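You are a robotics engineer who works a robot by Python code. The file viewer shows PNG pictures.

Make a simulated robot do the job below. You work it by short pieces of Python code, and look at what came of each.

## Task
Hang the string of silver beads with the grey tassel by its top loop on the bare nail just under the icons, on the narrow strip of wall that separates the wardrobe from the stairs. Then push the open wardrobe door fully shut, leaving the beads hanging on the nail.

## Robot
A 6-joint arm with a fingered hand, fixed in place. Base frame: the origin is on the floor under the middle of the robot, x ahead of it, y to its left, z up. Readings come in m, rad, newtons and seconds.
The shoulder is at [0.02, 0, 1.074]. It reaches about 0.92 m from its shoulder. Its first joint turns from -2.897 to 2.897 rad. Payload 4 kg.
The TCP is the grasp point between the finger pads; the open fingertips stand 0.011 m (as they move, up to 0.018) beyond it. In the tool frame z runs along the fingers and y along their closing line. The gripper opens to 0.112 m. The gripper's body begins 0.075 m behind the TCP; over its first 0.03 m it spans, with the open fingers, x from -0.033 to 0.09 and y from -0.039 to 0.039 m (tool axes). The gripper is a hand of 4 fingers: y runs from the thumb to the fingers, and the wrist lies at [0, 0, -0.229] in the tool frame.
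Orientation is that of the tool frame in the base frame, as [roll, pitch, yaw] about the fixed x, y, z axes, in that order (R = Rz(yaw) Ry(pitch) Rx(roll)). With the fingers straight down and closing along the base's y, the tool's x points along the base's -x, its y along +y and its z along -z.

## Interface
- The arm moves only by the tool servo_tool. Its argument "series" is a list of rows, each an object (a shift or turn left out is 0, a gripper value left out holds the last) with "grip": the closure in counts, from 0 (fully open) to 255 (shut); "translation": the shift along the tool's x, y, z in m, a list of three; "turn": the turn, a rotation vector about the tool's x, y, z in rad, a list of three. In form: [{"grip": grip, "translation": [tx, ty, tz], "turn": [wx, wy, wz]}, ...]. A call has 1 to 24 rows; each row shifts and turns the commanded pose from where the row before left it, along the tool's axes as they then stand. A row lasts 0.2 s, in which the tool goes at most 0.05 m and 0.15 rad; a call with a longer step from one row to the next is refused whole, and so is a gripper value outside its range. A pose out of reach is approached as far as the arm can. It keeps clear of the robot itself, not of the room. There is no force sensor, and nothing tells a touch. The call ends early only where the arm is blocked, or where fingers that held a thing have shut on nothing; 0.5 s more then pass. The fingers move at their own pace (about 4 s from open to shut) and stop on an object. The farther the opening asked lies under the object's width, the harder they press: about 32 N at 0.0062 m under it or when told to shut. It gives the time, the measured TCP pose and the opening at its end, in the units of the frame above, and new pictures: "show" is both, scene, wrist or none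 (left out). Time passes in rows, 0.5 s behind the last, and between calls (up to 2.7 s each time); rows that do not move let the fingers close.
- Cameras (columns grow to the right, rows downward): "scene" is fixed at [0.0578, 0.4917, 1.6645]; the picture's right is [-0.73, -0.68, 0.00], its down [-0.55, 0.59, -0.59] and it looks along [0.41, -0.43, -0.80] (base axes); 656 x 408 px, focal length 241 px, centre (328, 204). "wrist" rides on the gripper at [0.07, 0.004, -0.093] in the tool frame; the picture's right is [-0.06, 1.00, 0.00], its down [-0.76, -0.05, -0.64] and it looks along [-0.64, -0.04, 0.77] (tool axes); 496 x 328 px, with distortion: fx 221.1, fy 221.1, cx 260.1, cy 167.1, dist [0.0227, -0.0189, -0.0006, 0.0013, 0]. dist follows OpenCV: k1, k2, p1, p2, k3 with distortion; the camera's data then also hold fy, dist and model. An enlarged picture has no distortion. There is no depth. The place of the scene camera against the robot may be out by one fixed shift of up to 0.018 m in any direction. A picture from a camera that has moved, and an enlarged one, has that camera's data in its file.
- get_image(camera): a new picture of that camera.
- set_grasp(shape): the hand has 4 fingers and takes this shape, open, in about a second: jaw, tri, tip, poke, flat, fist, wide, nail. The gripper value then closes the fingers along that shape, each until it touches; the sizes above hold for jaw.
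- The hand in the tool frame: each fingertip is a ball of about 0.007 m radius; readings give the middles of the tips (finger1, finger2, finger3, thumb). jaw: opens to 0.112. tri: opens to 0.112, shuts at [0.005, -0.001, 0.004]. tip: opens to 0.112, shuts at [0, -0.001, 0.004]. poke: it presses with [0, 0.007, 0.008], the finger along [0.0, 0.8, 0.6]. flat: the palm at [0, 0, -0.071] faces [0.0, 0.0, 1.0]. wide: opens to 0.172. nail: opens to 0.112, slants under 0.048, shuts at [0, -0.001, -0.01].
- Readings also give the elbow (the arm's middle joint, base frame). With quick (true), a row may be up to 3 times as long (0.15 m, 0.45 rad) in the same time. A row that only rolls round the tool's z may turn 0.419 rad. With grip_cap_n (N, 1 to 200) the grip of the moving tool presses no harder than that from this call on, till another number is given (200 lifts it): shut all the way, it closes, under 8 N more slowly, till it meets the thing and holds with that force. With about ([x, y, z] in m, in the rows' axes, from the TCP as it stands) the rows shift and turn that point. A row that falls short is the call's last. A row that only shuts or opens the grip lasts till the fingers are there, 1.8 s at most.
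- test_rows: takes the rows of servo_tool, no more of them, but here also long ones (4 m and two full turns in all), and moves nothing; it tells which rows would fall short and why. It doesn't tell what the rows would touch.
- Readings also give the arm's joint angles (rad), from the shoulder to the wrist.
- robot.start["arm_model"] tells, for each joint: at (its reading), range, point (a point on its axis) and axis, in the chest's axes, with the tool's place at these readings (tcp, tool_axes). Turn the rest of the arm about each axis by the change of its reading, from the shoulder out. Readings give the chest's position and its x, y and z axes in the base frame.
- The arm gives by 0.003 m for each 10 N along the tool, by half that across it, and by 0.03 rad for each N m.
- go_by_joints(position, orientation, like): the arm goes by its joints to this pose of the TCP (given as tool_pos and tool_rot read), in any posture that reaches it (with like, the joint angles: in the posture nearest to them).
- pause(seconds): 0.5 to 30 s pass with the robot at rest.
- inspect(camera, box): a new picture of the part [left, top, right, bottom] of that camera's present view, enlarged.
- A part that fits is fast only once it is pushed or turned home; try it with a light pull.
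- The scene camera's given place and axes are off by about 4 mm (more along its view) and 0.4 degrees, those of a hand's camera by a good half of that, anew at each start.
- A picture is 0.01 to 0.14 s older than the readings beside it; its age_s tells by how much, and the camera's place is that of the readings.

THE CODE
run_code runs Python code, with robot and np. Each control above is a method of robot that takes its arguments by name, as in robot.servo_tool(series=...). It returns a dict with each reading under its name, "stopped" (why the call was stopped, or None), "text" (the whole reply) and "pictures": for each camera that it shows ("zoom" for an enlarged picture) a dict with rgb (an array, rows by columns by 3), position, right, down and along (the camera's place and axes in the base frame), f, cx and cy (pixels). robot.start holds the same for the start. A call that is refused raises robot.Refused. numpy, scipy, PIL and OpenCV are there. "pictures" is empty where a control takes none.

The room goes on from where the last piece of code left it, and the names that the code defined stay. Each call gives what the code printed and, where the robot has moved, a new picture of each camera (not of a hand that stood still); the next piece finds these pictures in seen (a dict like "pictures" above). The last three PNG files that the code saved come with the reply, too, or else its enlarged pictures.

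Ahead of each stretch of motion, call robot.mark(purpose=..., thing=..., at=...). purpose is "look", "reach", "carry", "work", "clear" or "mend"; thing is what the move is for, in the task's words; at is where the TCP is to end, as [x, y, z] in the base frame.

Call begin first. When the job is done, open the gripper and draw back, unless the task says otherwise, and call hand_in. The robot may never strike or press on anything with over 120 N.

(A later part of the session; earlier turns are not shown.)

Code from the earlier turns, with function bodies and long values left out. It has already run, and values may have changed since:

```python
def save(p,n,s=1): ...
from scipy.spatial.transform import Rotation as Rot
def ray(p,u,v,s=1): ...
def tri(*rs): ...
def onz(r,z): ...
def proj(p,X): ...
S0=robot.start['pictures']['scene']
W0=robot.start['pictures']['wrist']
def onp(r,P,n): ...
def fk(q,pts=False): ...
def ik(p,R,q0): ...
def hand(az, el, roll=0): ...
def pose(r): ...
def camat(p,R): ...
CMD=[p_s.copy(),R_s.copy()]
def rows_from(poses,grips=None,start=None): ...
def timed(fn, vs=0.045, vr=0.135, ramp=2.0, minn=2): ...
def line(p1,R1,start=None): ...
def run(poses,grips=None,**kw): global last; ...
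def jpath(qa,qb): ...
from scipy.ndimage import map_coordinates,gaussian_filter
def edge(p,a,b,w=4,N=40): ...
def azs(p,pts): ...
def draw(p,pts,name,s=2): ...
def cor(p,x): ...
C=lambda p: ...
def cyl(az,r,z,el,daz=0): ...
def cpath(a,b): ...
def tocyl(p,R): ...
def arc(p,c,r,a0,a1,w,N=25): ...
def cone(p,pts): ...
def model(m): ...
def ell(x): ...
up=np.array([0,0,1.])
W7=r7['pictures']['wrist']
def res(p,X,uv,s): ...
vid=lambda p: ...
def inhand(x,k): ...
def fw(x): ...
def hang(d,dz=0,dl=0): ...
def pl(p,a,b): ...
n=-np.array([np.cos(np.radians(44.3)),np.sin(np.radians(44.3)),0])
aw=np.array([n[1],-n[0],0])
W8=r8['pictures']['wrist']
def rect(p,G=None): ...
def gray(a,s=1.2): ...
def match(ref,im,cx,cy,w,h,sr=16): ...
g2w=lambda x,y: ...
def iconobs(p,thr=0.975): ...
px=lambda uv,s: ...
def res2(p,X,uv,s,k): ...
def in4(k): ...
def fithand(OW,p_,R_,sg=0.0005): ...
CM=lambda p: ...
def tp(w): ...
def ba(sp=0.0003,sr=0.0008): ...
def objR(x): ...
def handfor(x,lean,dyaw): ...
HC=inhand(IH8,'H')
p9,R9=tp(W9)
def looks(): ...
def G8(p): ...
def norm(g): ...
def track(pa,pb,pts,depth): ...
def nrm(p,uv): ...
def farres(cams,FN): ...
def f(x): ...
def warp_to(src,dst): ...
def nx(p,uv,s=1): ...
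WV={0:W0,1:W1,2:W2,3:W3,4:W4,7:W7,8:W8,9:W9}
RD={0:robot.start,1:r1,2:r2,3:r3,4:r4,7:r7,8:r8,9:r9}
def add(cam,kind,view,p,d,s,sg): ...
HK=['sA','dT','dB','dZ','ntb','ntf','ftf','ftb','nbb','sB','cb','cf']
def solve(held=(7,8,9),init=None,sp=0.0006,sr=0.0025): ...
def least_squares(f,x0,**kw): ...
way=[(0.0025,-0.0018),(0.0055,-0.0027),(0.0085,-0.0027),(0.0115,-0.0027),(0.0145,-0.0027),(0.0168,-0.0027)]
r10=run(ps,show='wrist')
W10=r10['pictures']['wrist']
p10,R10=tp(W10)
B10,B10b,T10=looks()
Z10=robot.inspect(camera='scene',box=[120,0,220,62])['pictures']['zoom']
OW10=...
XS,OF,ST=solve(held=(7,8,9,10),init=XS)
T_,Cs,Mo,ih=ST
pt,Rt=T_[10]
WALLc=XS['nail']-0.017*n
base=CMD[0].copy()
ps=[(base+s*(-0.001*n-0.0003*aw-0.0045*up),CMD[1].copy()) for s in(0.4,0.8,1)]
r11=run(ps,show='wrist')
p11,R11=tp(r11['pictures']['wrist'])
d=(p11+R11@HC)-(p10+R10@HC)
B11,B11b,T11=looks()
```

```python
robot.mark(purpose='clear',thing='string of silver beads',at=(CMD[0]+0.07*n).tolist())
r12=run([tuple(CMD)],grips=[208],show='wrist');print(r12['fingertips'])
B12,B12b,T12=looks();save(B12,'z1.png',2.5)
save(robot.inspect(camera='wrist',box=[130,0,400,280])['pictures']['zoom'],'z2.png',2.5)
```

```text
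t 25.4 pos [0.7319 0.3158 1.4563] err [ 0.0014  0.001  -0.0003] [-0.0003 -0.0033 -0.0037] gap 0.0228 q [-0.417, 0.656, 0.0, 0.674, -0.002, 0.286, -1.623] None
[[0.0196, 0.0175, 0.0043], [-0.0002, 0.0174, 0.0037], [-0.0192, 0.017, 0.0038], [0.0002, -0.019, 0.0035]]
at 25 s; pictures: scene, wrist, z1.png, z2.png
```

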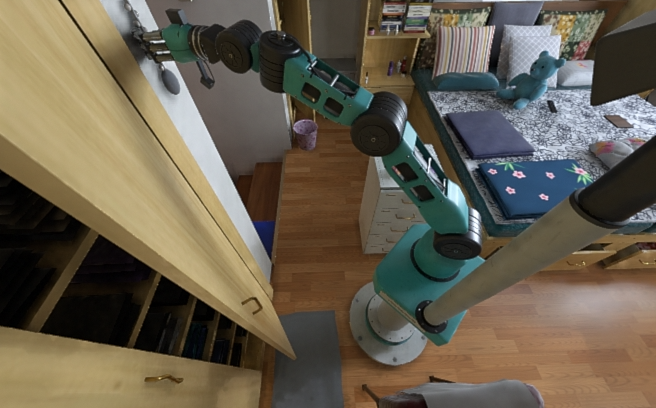

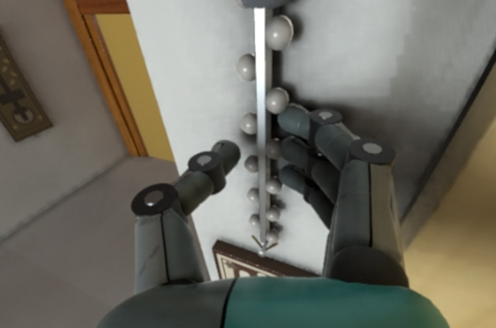

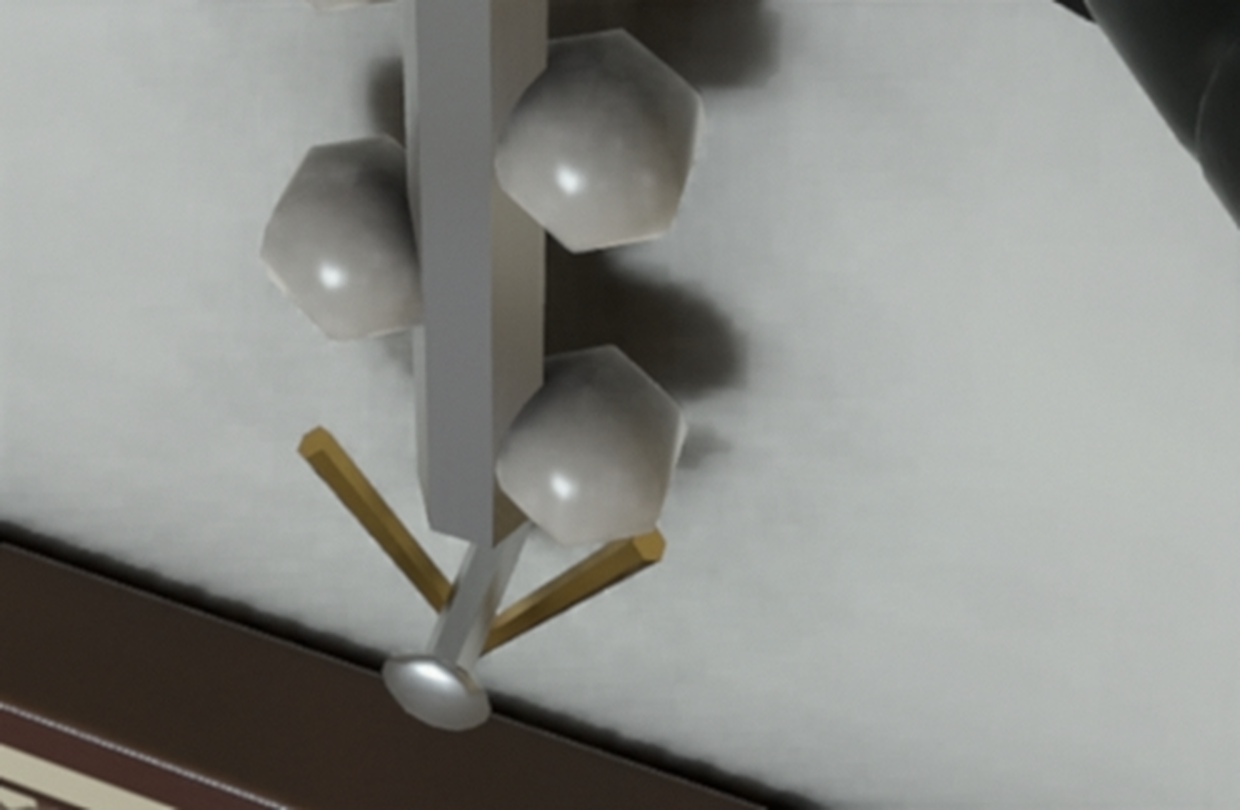

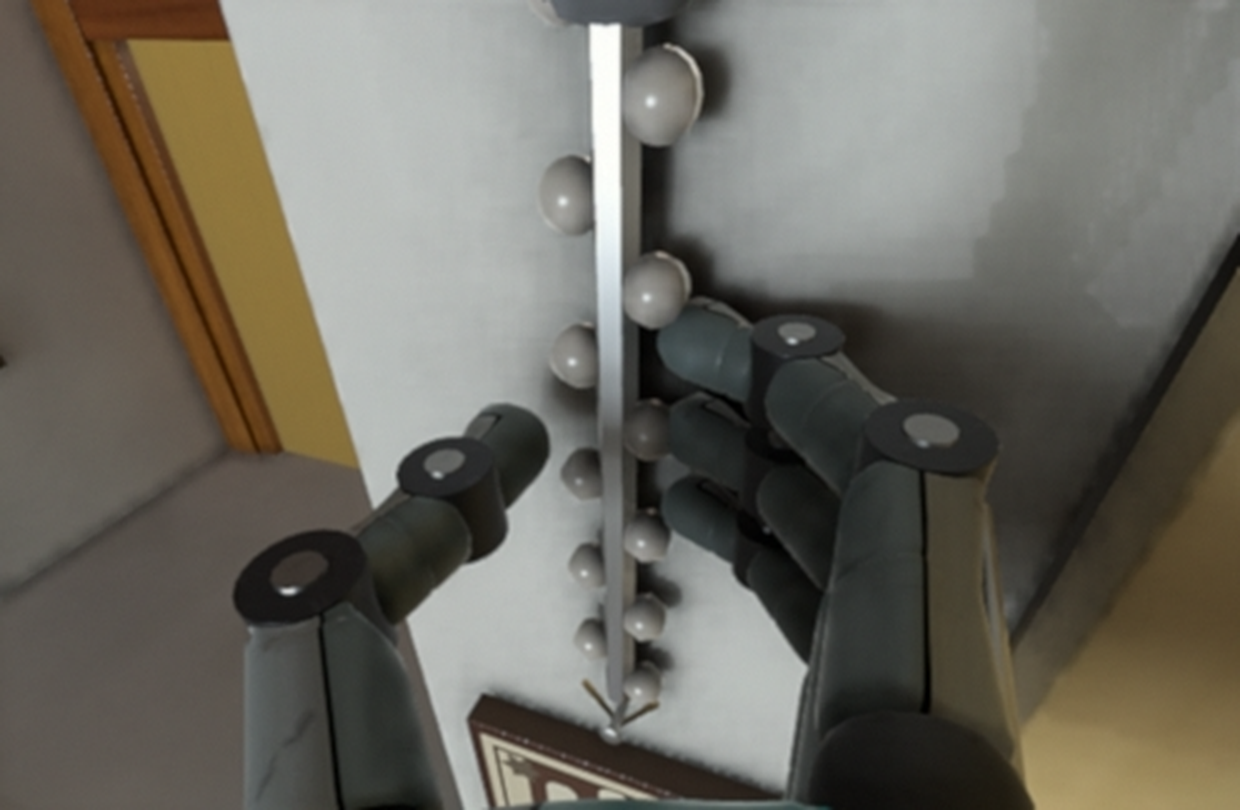

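```python
SC=XS['S']
D1=robot.inspect(camera='scene',box=[225,270,325,385])['pictures']['zoom'];save(D1,'z1.png',2)
D2=robot.inspect(camera='scene',box=[0,100,330,408])['pictures']['zoom'];save(D2,'z2.png',2)
D3=robot.inspect(camera='wrist',box=[360,20,496,328])['pictures']['zoom']
Sx=robot.get_image(camera='scene')['pictures']['scene']
for nm,a,b in [('free outer',(3,137),(290,355)),('free inner',(3,171),(270,346)),('hinge gap',(62,3),(260,278)),('frame',(102,3),(262,270)),('other door edge',(3,326),(255,370))]:
    A=azs(C(Sx),edge(Sx,a,b,w=3,N=12)+.5);print(nm,A.round(1))
print(C(Sx)['position'])
for z_ in (0.85,0.9):print('mast',onz(ray(C(S0),431,315),z_))
```

```text
free outer [11.9 11.9 11.9 11.9 11.9 11.9 11.9 11.9 12.  12.1 12.  16. ]
free inner [15.6 15.6 15.6 15.7 15.7 15.7 15.7 15.7 15.7 15.8 15.9 15.9]
hinge gap [-5.5 -5.5 -5.5 -5.5 -5.5 -5.9 -5.9 -5.9 -5.9 -6.  -6.  -6.1]
frame [-10.2 -10.1 -10.2 -10.1 -10.1 -10.1 -10.2 -10.1 -10.1 -10.1 -10.1 -10.2]
other door edge [35.3 35.3 35.3 35.3 35.3 35.3 35.3 35.3 35.3 35.3 35.2 35.4]
[0.0502 0.4859 1.6568]
mast [-0.0659  0.1457  0.85  ]
mast [-0.0587  0.1668  0.9   ]
at 25 s; pictures: z1.png, z2.png
```

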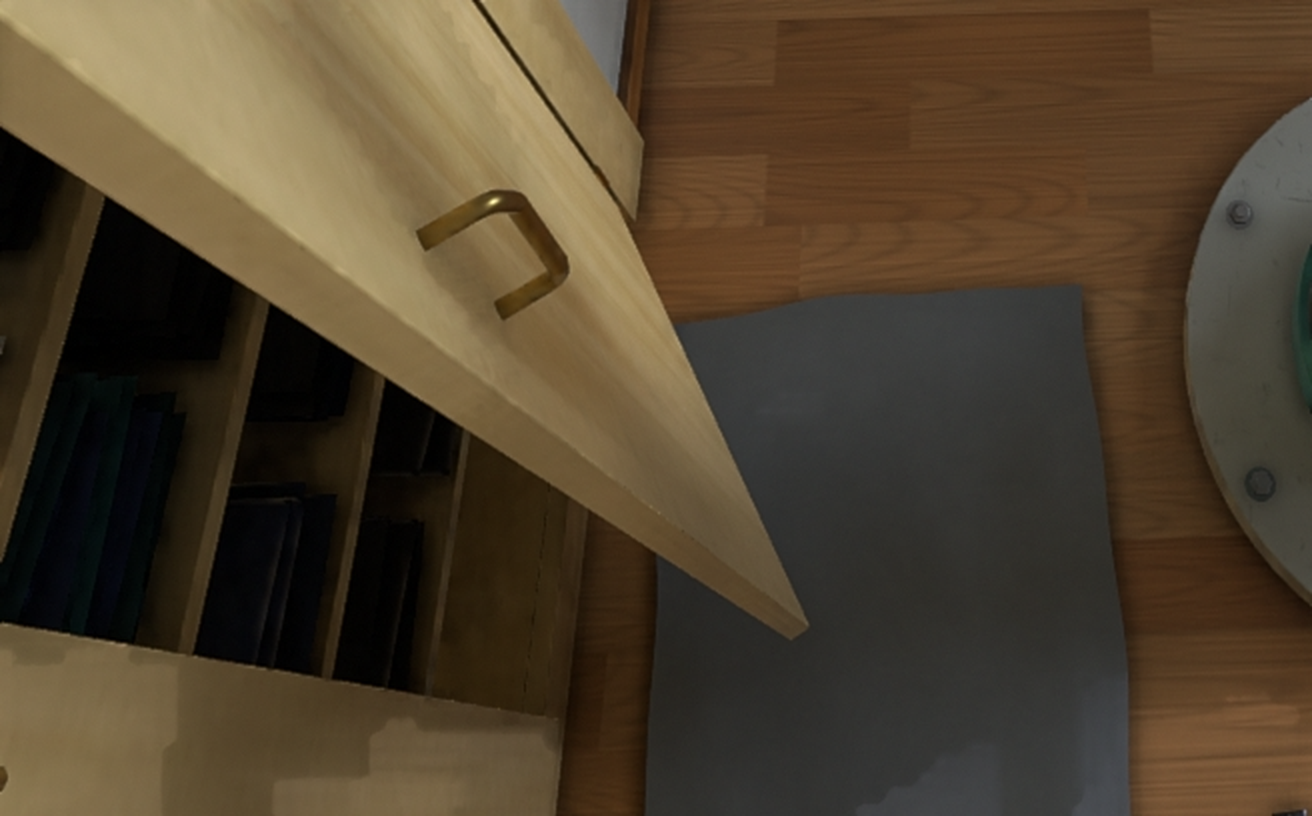

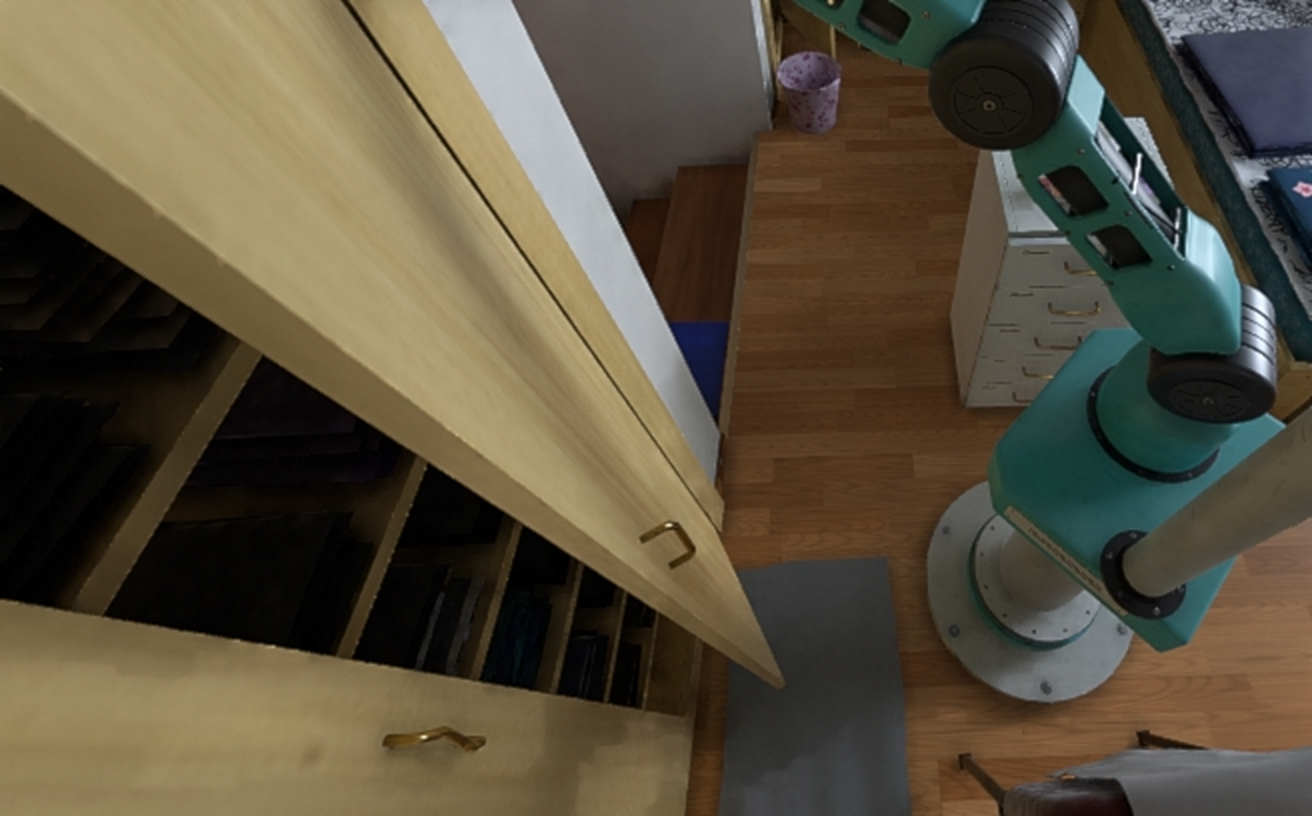

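```python
for z_ in (0,0.03,0.06):
    print(z_,{k:onz(ray(C(D1),*uv,2),z_)[:2].round(3) for k,uv in dict(free=(809,626),freein=(792,640),hinge=(622,212),frameR=(643,142),frameL=(636,222),other=(558,718),other2=(553,815),plinth=(588,515)).items()})
def vray(p,a,b,w=3):
    A=azs(p,edge(p,a,b,w=w,N=12)+.5);a_=np.radians(np.median(A));return p['position']*[1,1,0],np.array([np.cos(a_),np.sin(a_),0])
hg=[vray(C(Sx),(62,3),(260,278)),vray(W0,(436,177),(493,242)),vray(W7,(420,283),(492,228)),vray(W8,(443,306),(492,271))]
print('hinge gap',tri(*hg));HG=tri(*hg)[0]
fr=[vray(C(Sx),(102,3),(262,270)),vray(W0,(426,226),(492,314)),vray(W0,(329,84),(362,130))];print('frame corner',tri(*fr))
print('hinge gap off wall',(HG-np.r_[XS['edge'],0])@n)
oe=vray(C(Sx),(3,326),(255,370));OE=onp(oe,HG,n);print('other door edge',OE,np.linalg.norm(OE-HG))
```

```text
0 {'free': array([0.266, 0.531]), 'freein': array([0.269, 0.547]), 'hinge': array([0.635, 0.43 ]), 'frameR': array([0.671, 0.376]), 'frameL': array([0.618, 0.427]), 'other': array([0.366, 0.71 ]), 'other2': array([0.319, 0.751]), 'plinth': array([0.461, 0.606])}
0.03 {'free': array([0.262, 0.531]), 'freein': array([0.265, 0.546]), 'hinge': array([0.624, 0.431]), 'frameR': array([0.66 , 0.378]), 'frameL': array([0.608, 0.428]), 'other': array([0.36 , 0.706]), 'other2': array([0.314, 0.746]), 'plinth': array([0.454, 0.604])}
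0.06 {'free': array([0.258, 0.53 ]), 'freein': array([0.261, 0.545]), 'hinge': array([0.614, 0.432]), 'frameR': array([0.648, 0.38 ]), 'frameL': array([0.598, 0.429]), 'other': array([0.355, 0.702]), 'other2': array([0.309, 0.742]), 'plinth': array([0.446, 0.602])}
hinge gap (array([0.6194, 0.4298, 0.    ]), [0.0025, 0.0038, 0.0012, 0.0018])
frame corner (array([0.6707, 0.3749, 0.    ]), [0.0, 0.0007, 0.0007])
hinge gap off wall 0.021804632982205894
other door edge [0.3545 0.7013 0.    ] 0.37934424880375317
at 25 s; pictures: none, as the robot has not moved
```

```python
HG=np.array([0.616,0.429,0]);FE=np.array([0.257,0.530,0]);nd=np.cross(up,(FE-HG)/np.linalg.norm(FE-HG));print(nd,'handle',onp(ray(C(D1),422,240,2),FE,nd),onp(ray(C(D1),500,310,2),FE,nd))
p12,R12=tp(r12['pictures']['wrist']);CMD[:]=[p12,R12]
pE,RE=cyl(58.7,0.558,1.32,0)
back=[(p12-R12[:,2]*d,R12) for d in(0.006,0.02,0.042)]
P=[back[-1][0],back[-1][0]-R12[:,2]*0.15-[0,0,0.02],pE-RE[:,2]*0.09+[0.03,0,0.01],pE];w=Rot.from_matrix(R12.T@RE).as_rotvec();az0=tocyl(p12,R12)[0]
def bez(s):
    p=(1-s)**3*P[0]+3*s*(1-s)**2*P[1]+3*s*s*(1-s)*P[2]+s**3*P[3]
    return p,R12@Rot.from_rotvec(w*np.clip((tocyl(p,R12)[0]-az0)/(58.7-az0),0,1)).as_matrix()
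ps=back+timed(bez,ramp=1.4);print(len(ps),[round(float((p-FE)@nd),3) for p,_ in ps]);t=robot.test_rows(series=rows_from(ps))['text'];print(t)
if t.startswith('every row'):
    robot.mark(purpose='reach',thing='open wardrobe door',at=pE.tolist())
    r13=run(ps,grips=[None]*4+list(np.linspace(215,245,len(ps)-4)),show='wrist');W13=r13['pictures']['wrist'];save(W13,'w1.png',2.5)
    save(robot.inspect(camera='scene',box=[90,0,250,100])['pictures']['zoom'],'z1.png',2)
```

```text
[-0.2708 -0.9626  0.    ] handle [0.3026 0.5172 1.0596] [0.3031 0.517  0.9564]
15 [0.082, 0.091, 0.105, 0.118, 0.135, 0.144, 0.147, 0.146, 0.141, 0.133, 0.121, 0.106, 0.086, 0.058, 0.037]
every row is in reach
fingertips at the last pose, as now bent (base frame): [[0.299, 0.488, 1.301], [0.299, 0.488, 1.32], [0.299, 0.488, 1.339], [0.33, 0.468, 1.32]]
t 29.0 pos [0.312  0.4764 1.319 ] err [ 0.001  -0.0001 -0.001 ] [-0.0045  0.0038 -0.0004] gap 0.0049 q [-1.016, 0.059, 0.0, 2.114, -0.012, -0.597, -1.578] None
at 29 s; pictures: scene, wrist, w1.png, z1.png
```

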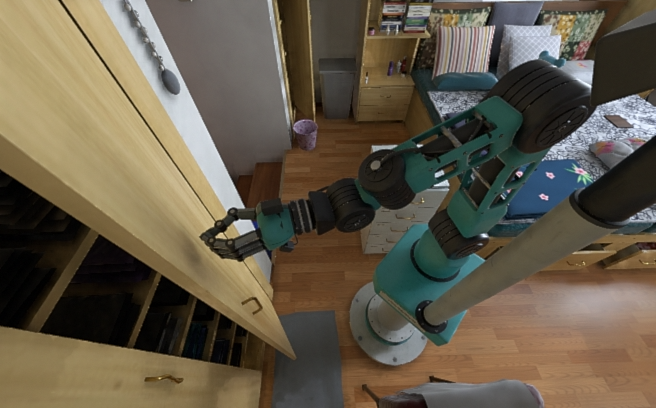

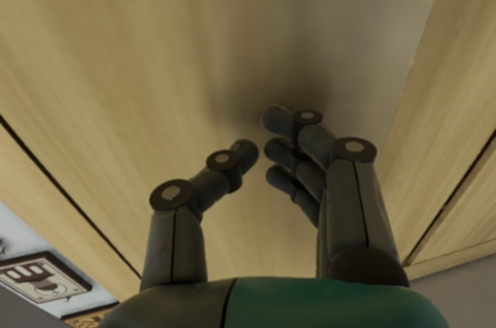

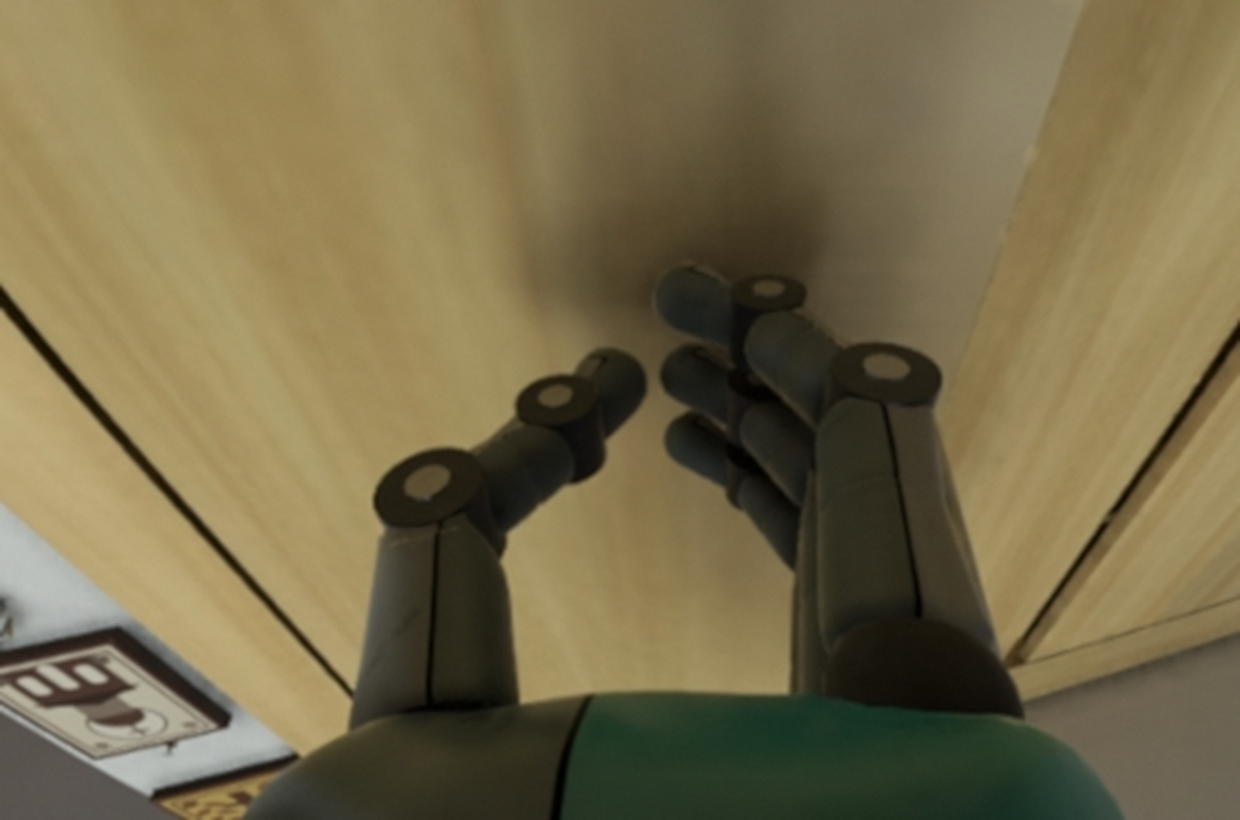

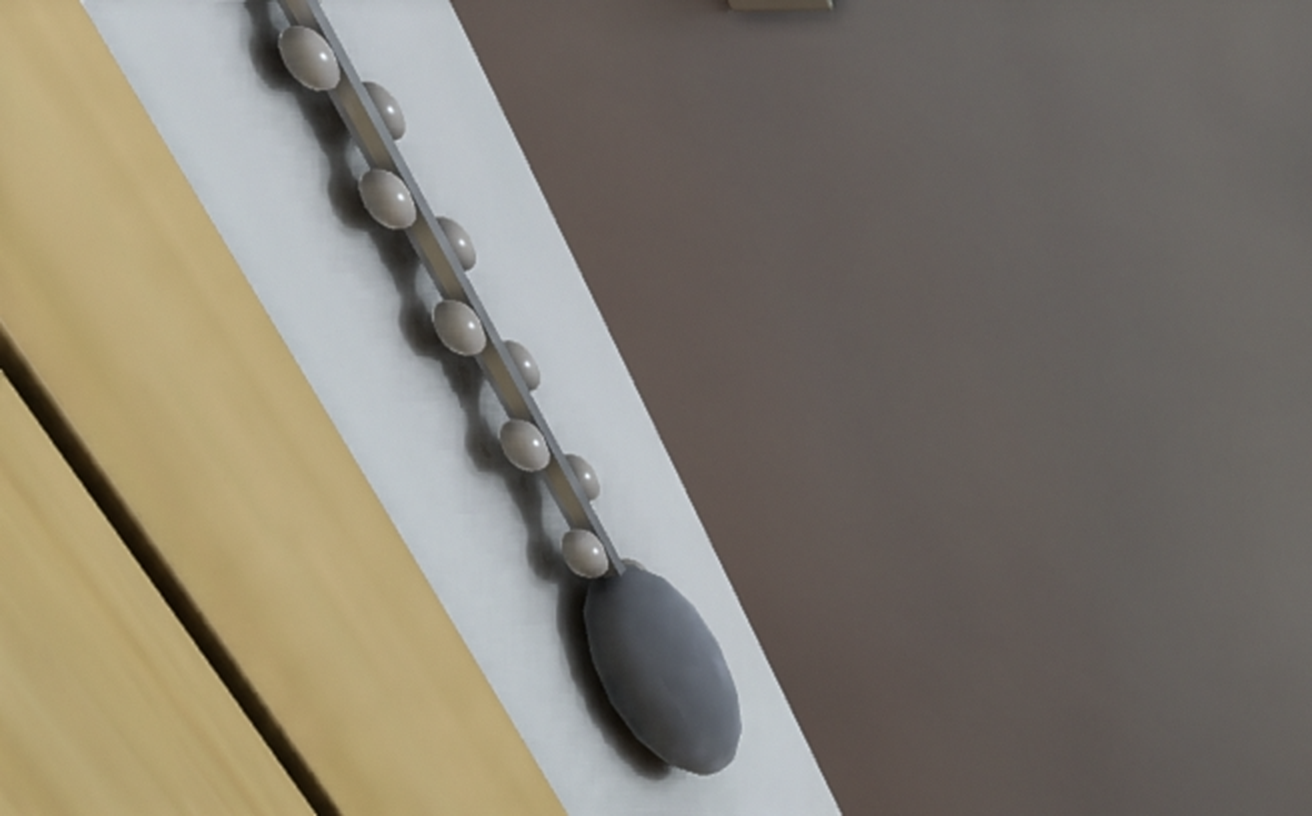

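```python
print('free edge',tri(vray(C(Sx),(3,137),(250,325)),vray(W13,(432,6),(384,150))))
ps=timed(line(*cyl(58.7,0.720,1.32,0)),vs=0.014);print(len(ps))
robot.mark(purpose='work',thing='open wardrobe door',at=ps[-1][0].tolist())
r14=run(ps,show='both');print(r14['fingertips']);W14=r14['pictures']['wrist'];save(W14,'w1.png',2.5)
E14=robot.inspect(camera='scene',box=[0,280,160,380])['pictures']['zoom'];save(E14,'z1.png',2)
F14=robot.inspect(camera='scene',box=[225,270,325,385])['pictures']['zoom'];save(F14,'z2.png',2)
```

```text
free edge (array([0.2579, 0.5297, 0.    ]), [0.0, 0.0])
14
t 32.2 pos [0.3964 0.6164 1.3198] err [ 0.0012  0.0015 -0.0002] [-0.0035  0.0048 -0.0004] gap 0.003 q [-1.018, 0.447, 0.0, 1.538, -0.009, -0.41, -1.574] None
[[0.019, 0.0081, 0.0038], [0.0011, 0.0093, 0.0052], [-0.019, 0.0078, 0.0041], [-0.0002, -0.0101, 0.0048]]
at 32 s; pictures: scene, wrist, w1.png, z1.png, z2.png
```

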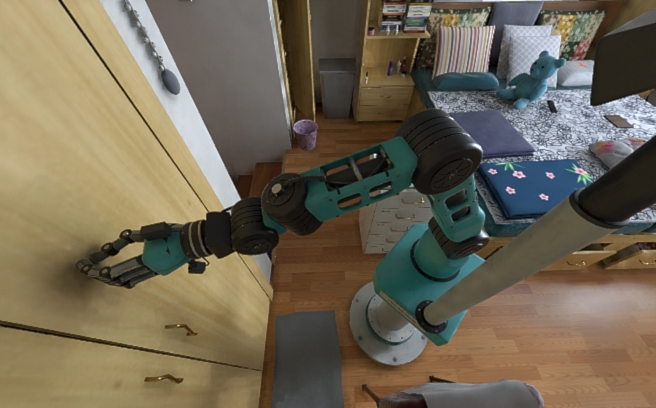

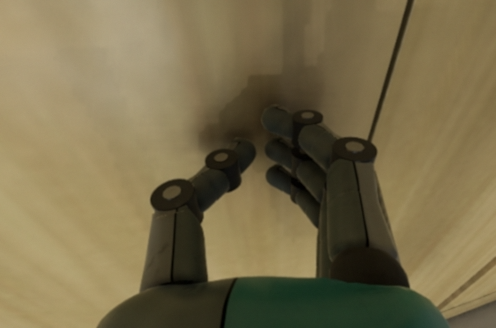

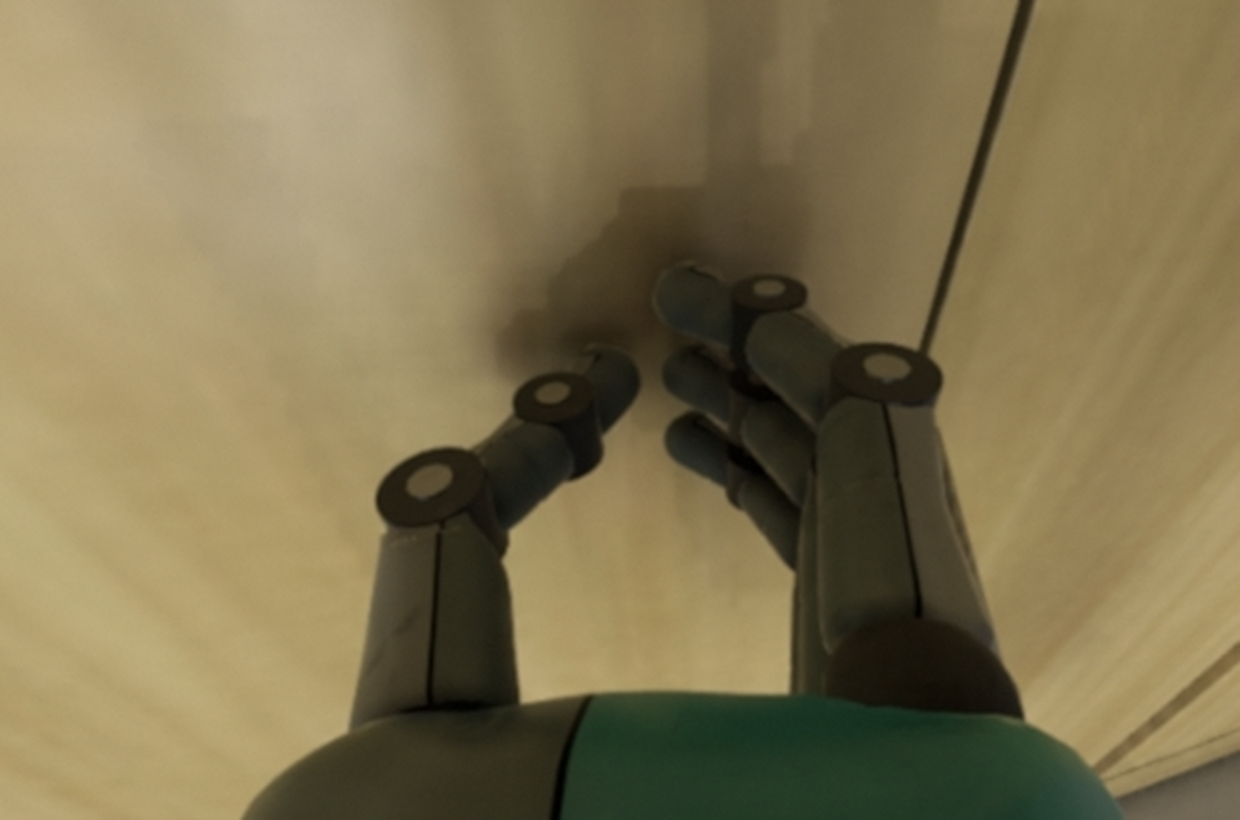

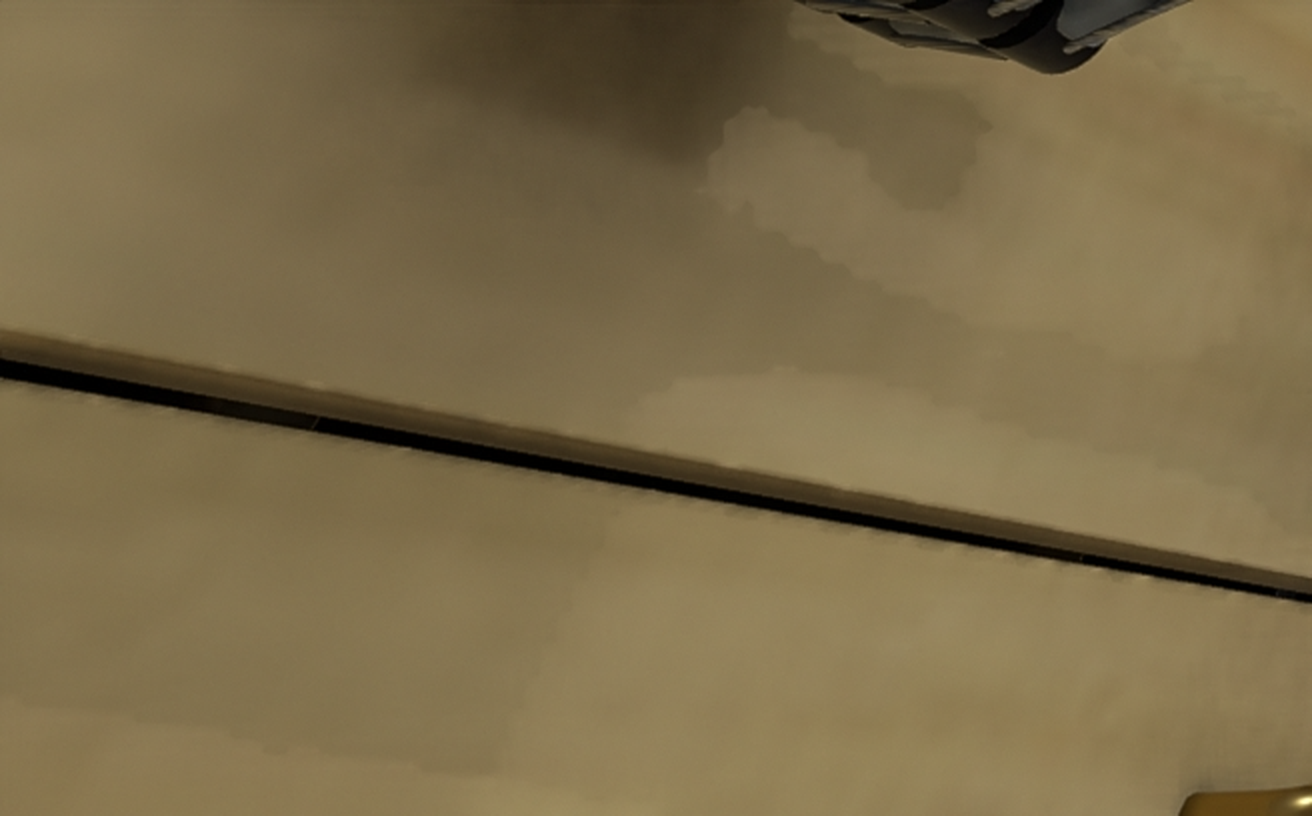

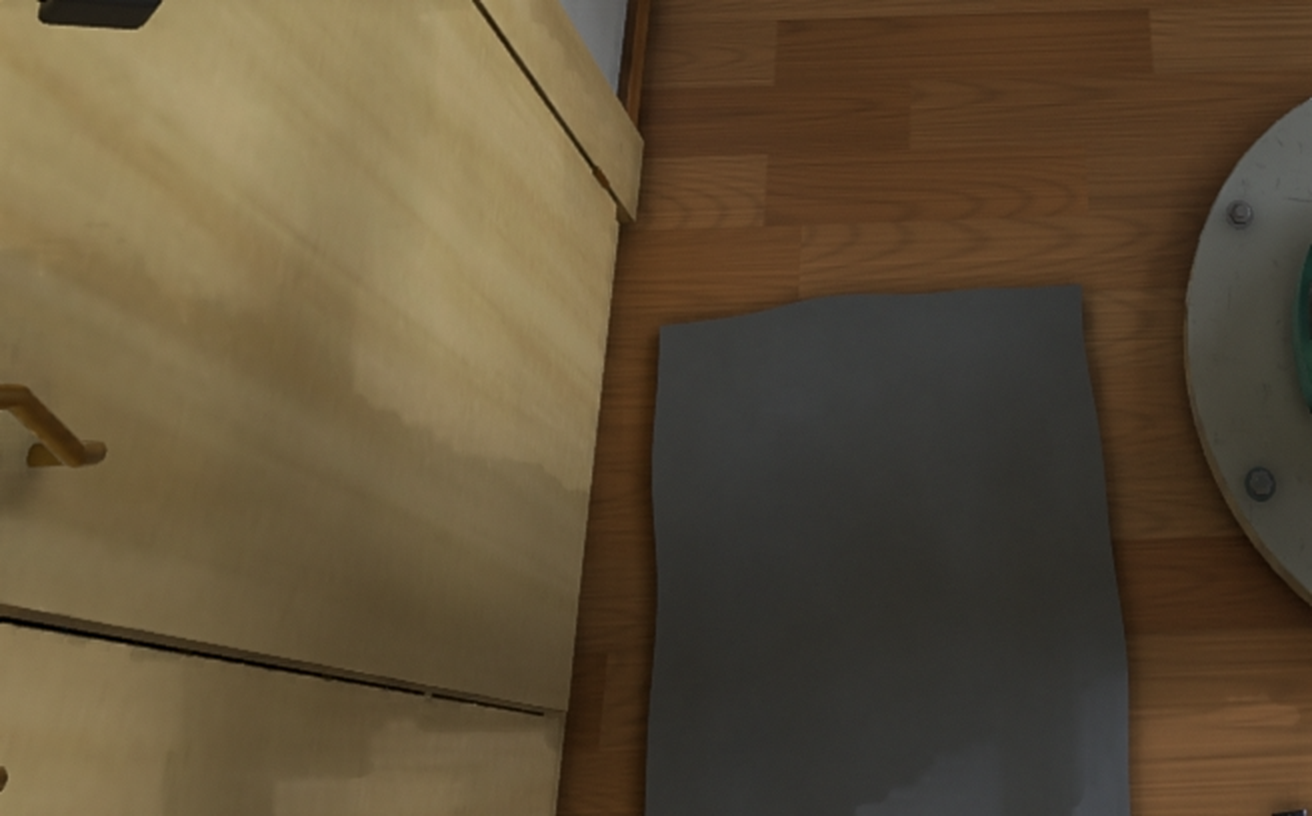

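```python
def step(name):
    z=robot.inspect(camera='scene',box=[245,352,278,390])['pictures']['zoom'];save(z,name,2);return z
K14=step('z1.png');print(K14['f'])
def bottom(z,v0,v1):
    im=gaussian_filter(z['rgb'].astype(float),(1.5,0.8,0));h=im[...,1]/(im[...,0]+1);out=[]
    for v in range(v0,v1,4):
        g=-np.gradient(h[v,270:390]);out.append(onz(ray(C(z),270+np.argmax(g)+.5,v+.5),0.066))
    return np.array(out)
n2=-np.array([np.cos(np.radians(44.8)),np.sin(np.radians(44.8)),0])
print(((bottom(K14,20,170)-HG)@n2*1000).round(1),((bottom(K14,225,390)-HG)@n2*1000).round(1))
```

```text
2583.3
[0.4 0.7 0.4 0.6 0.3 0.5 0.8 1.  0.7 0.4 0.6 0.9 1.1 0.8 0.5 0.7 1.  1.2
 0.9 1.1 1.4 1.1 1.3 1.  1.2 1.5 1.2 1.4 1.1 1.3 1.6 1.3 1.5 1.2 1.4 1.7
 1.4 1.6] [0.7 1.  0.7 0.9 0.6 0.8 0.6 0.8 1.  0.7 0.9 0.7 0.9 1.1 0.8 0.5 0.8 1.
 0.7 0.9 0.6 0.9 1.1 0.8 1.  0.7 1.  0.7 0.9 1.1 0.8 0.6 0.8 1.  0.7 0.9
 0.7 0.9 1.1 0.8 1.  0.8]
at 32 s; pictures: z1.png
```

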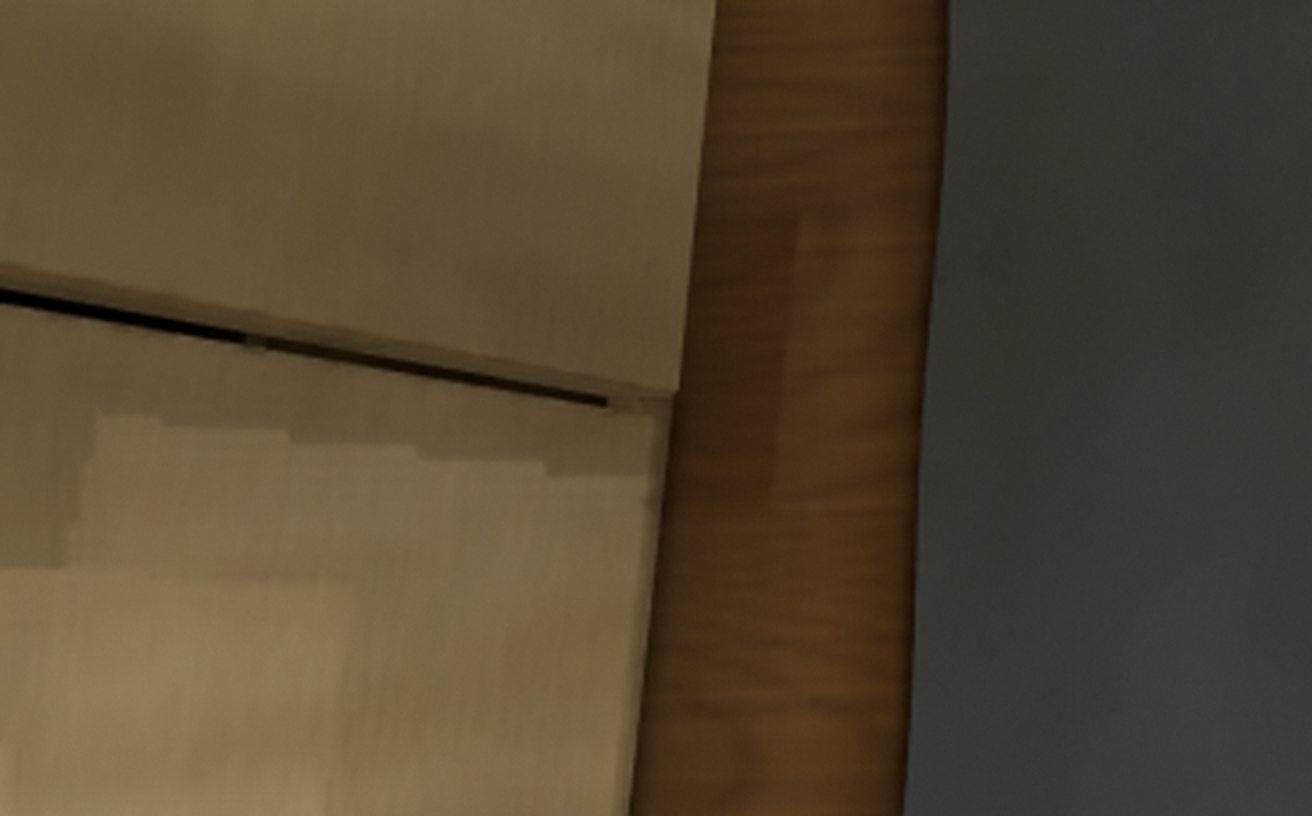

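```python
base=CMD[0].copy();ps=[(base-n2*d,CMD[1].copy()) for d in(0.003,0.006,0.008)]
robot.mark(purpose='work',thing='open wardrobe door',at=ps[-1][0].tolist())
r15=run(ps,show='wrist');print(r15['fingertips'],(tp(r15['pictures']['wrist'])[0]-tp(W14)[0])@n2)
K15=step('z1.png');save(robot.inspect(camera='scene',box=[0,280,160,380])['pictures']['zoom'],'z2.png',2)
```

```text
t 33.3 pos [0.4019 0.6203 1.3191] err [ 0.0011 -0.0002 -0.0009] [-0.0025  0.0068 -0.0006] gap 0.0053 q [-1.014, 0.466, 0.0, 1.506, -0.014, -0.396, -1.576] None
[[0.019, 0.0081, 0.0038], [0.0011, 0.0093, 0.0052], [-0.019, 0.0078, 0.0041], [0.0003, -0.0101, 0.0032]] -0.008605274843986117
at 33 s; pictures: scene, wrist, z1.png, z2.png
```

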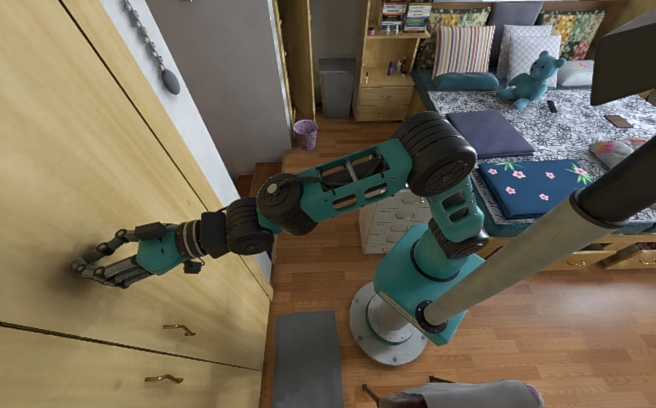

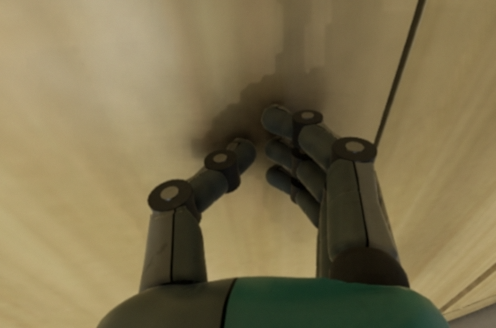

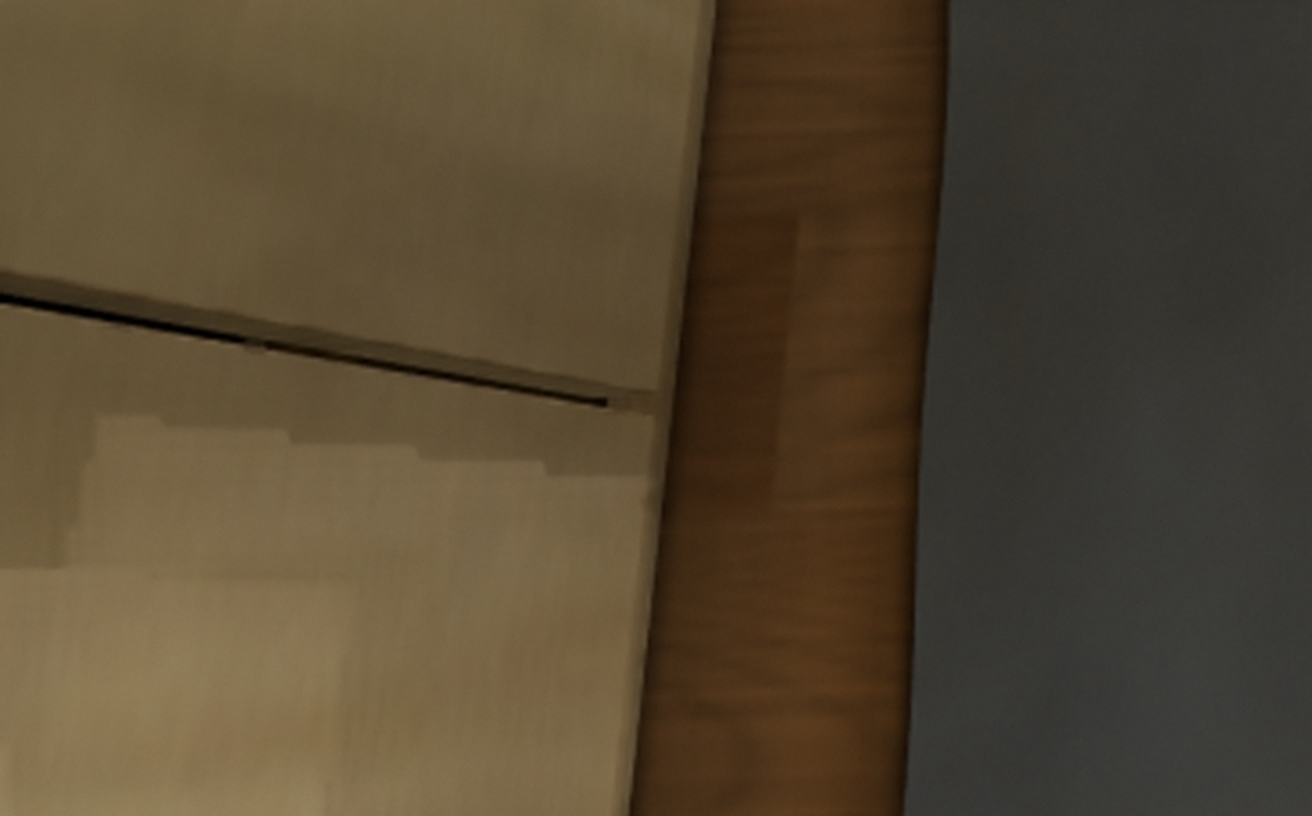

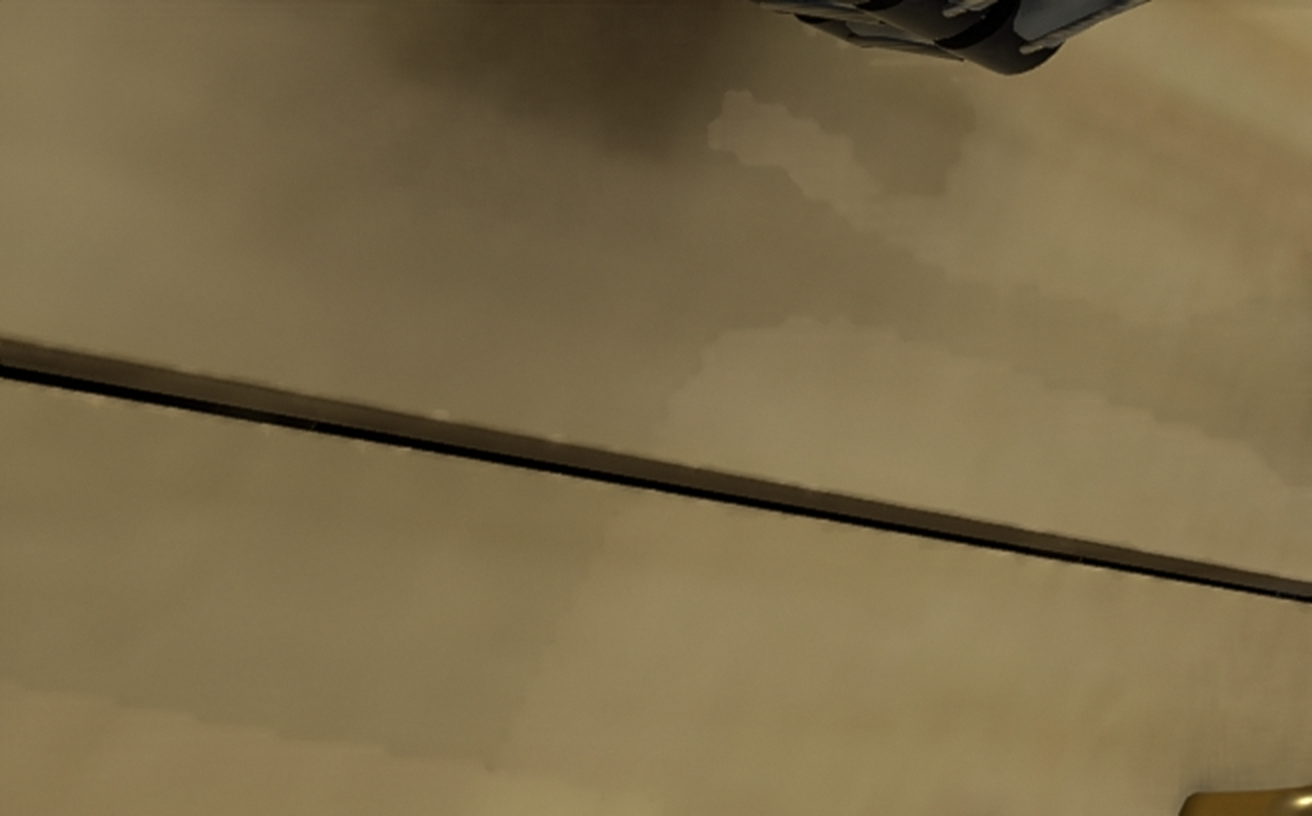

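```python
ps=timed(line(CMD[0]-CMD[1][:,2]*0.19,CMD[1]),vs=0.02)
robot.mark(purpose='clear',thing='wardrobe door',at=ps[-1][0].tolist())
ps=ps+[ps[-1]]
r16=run(ps,grips=[None]+[0]*(len(ps)-1))
K16=step('z1.png');save(robot.inspect(camera='scene',box=[90,0,250,100])['pictures']['zoom'],'z2.png',2)
save(robot.inspect(camera='scene',box=[360,100,490,200])['pictures']['zoom'],'z3.png',1.5)
```

```text
t 36.3 pos [0.3034 0.4586 1.3197] err [ 0.0013  0.0004 -0.0003] [-0.0005  0.0048 -0.0003] gap 0.1122 q [-1.004, 0.009, 0.0, 2.169, -0.028, -0.604, -1.587] None
at 36 s; pictures: scene, wrist, z1.png, z2.png, z3.png
```

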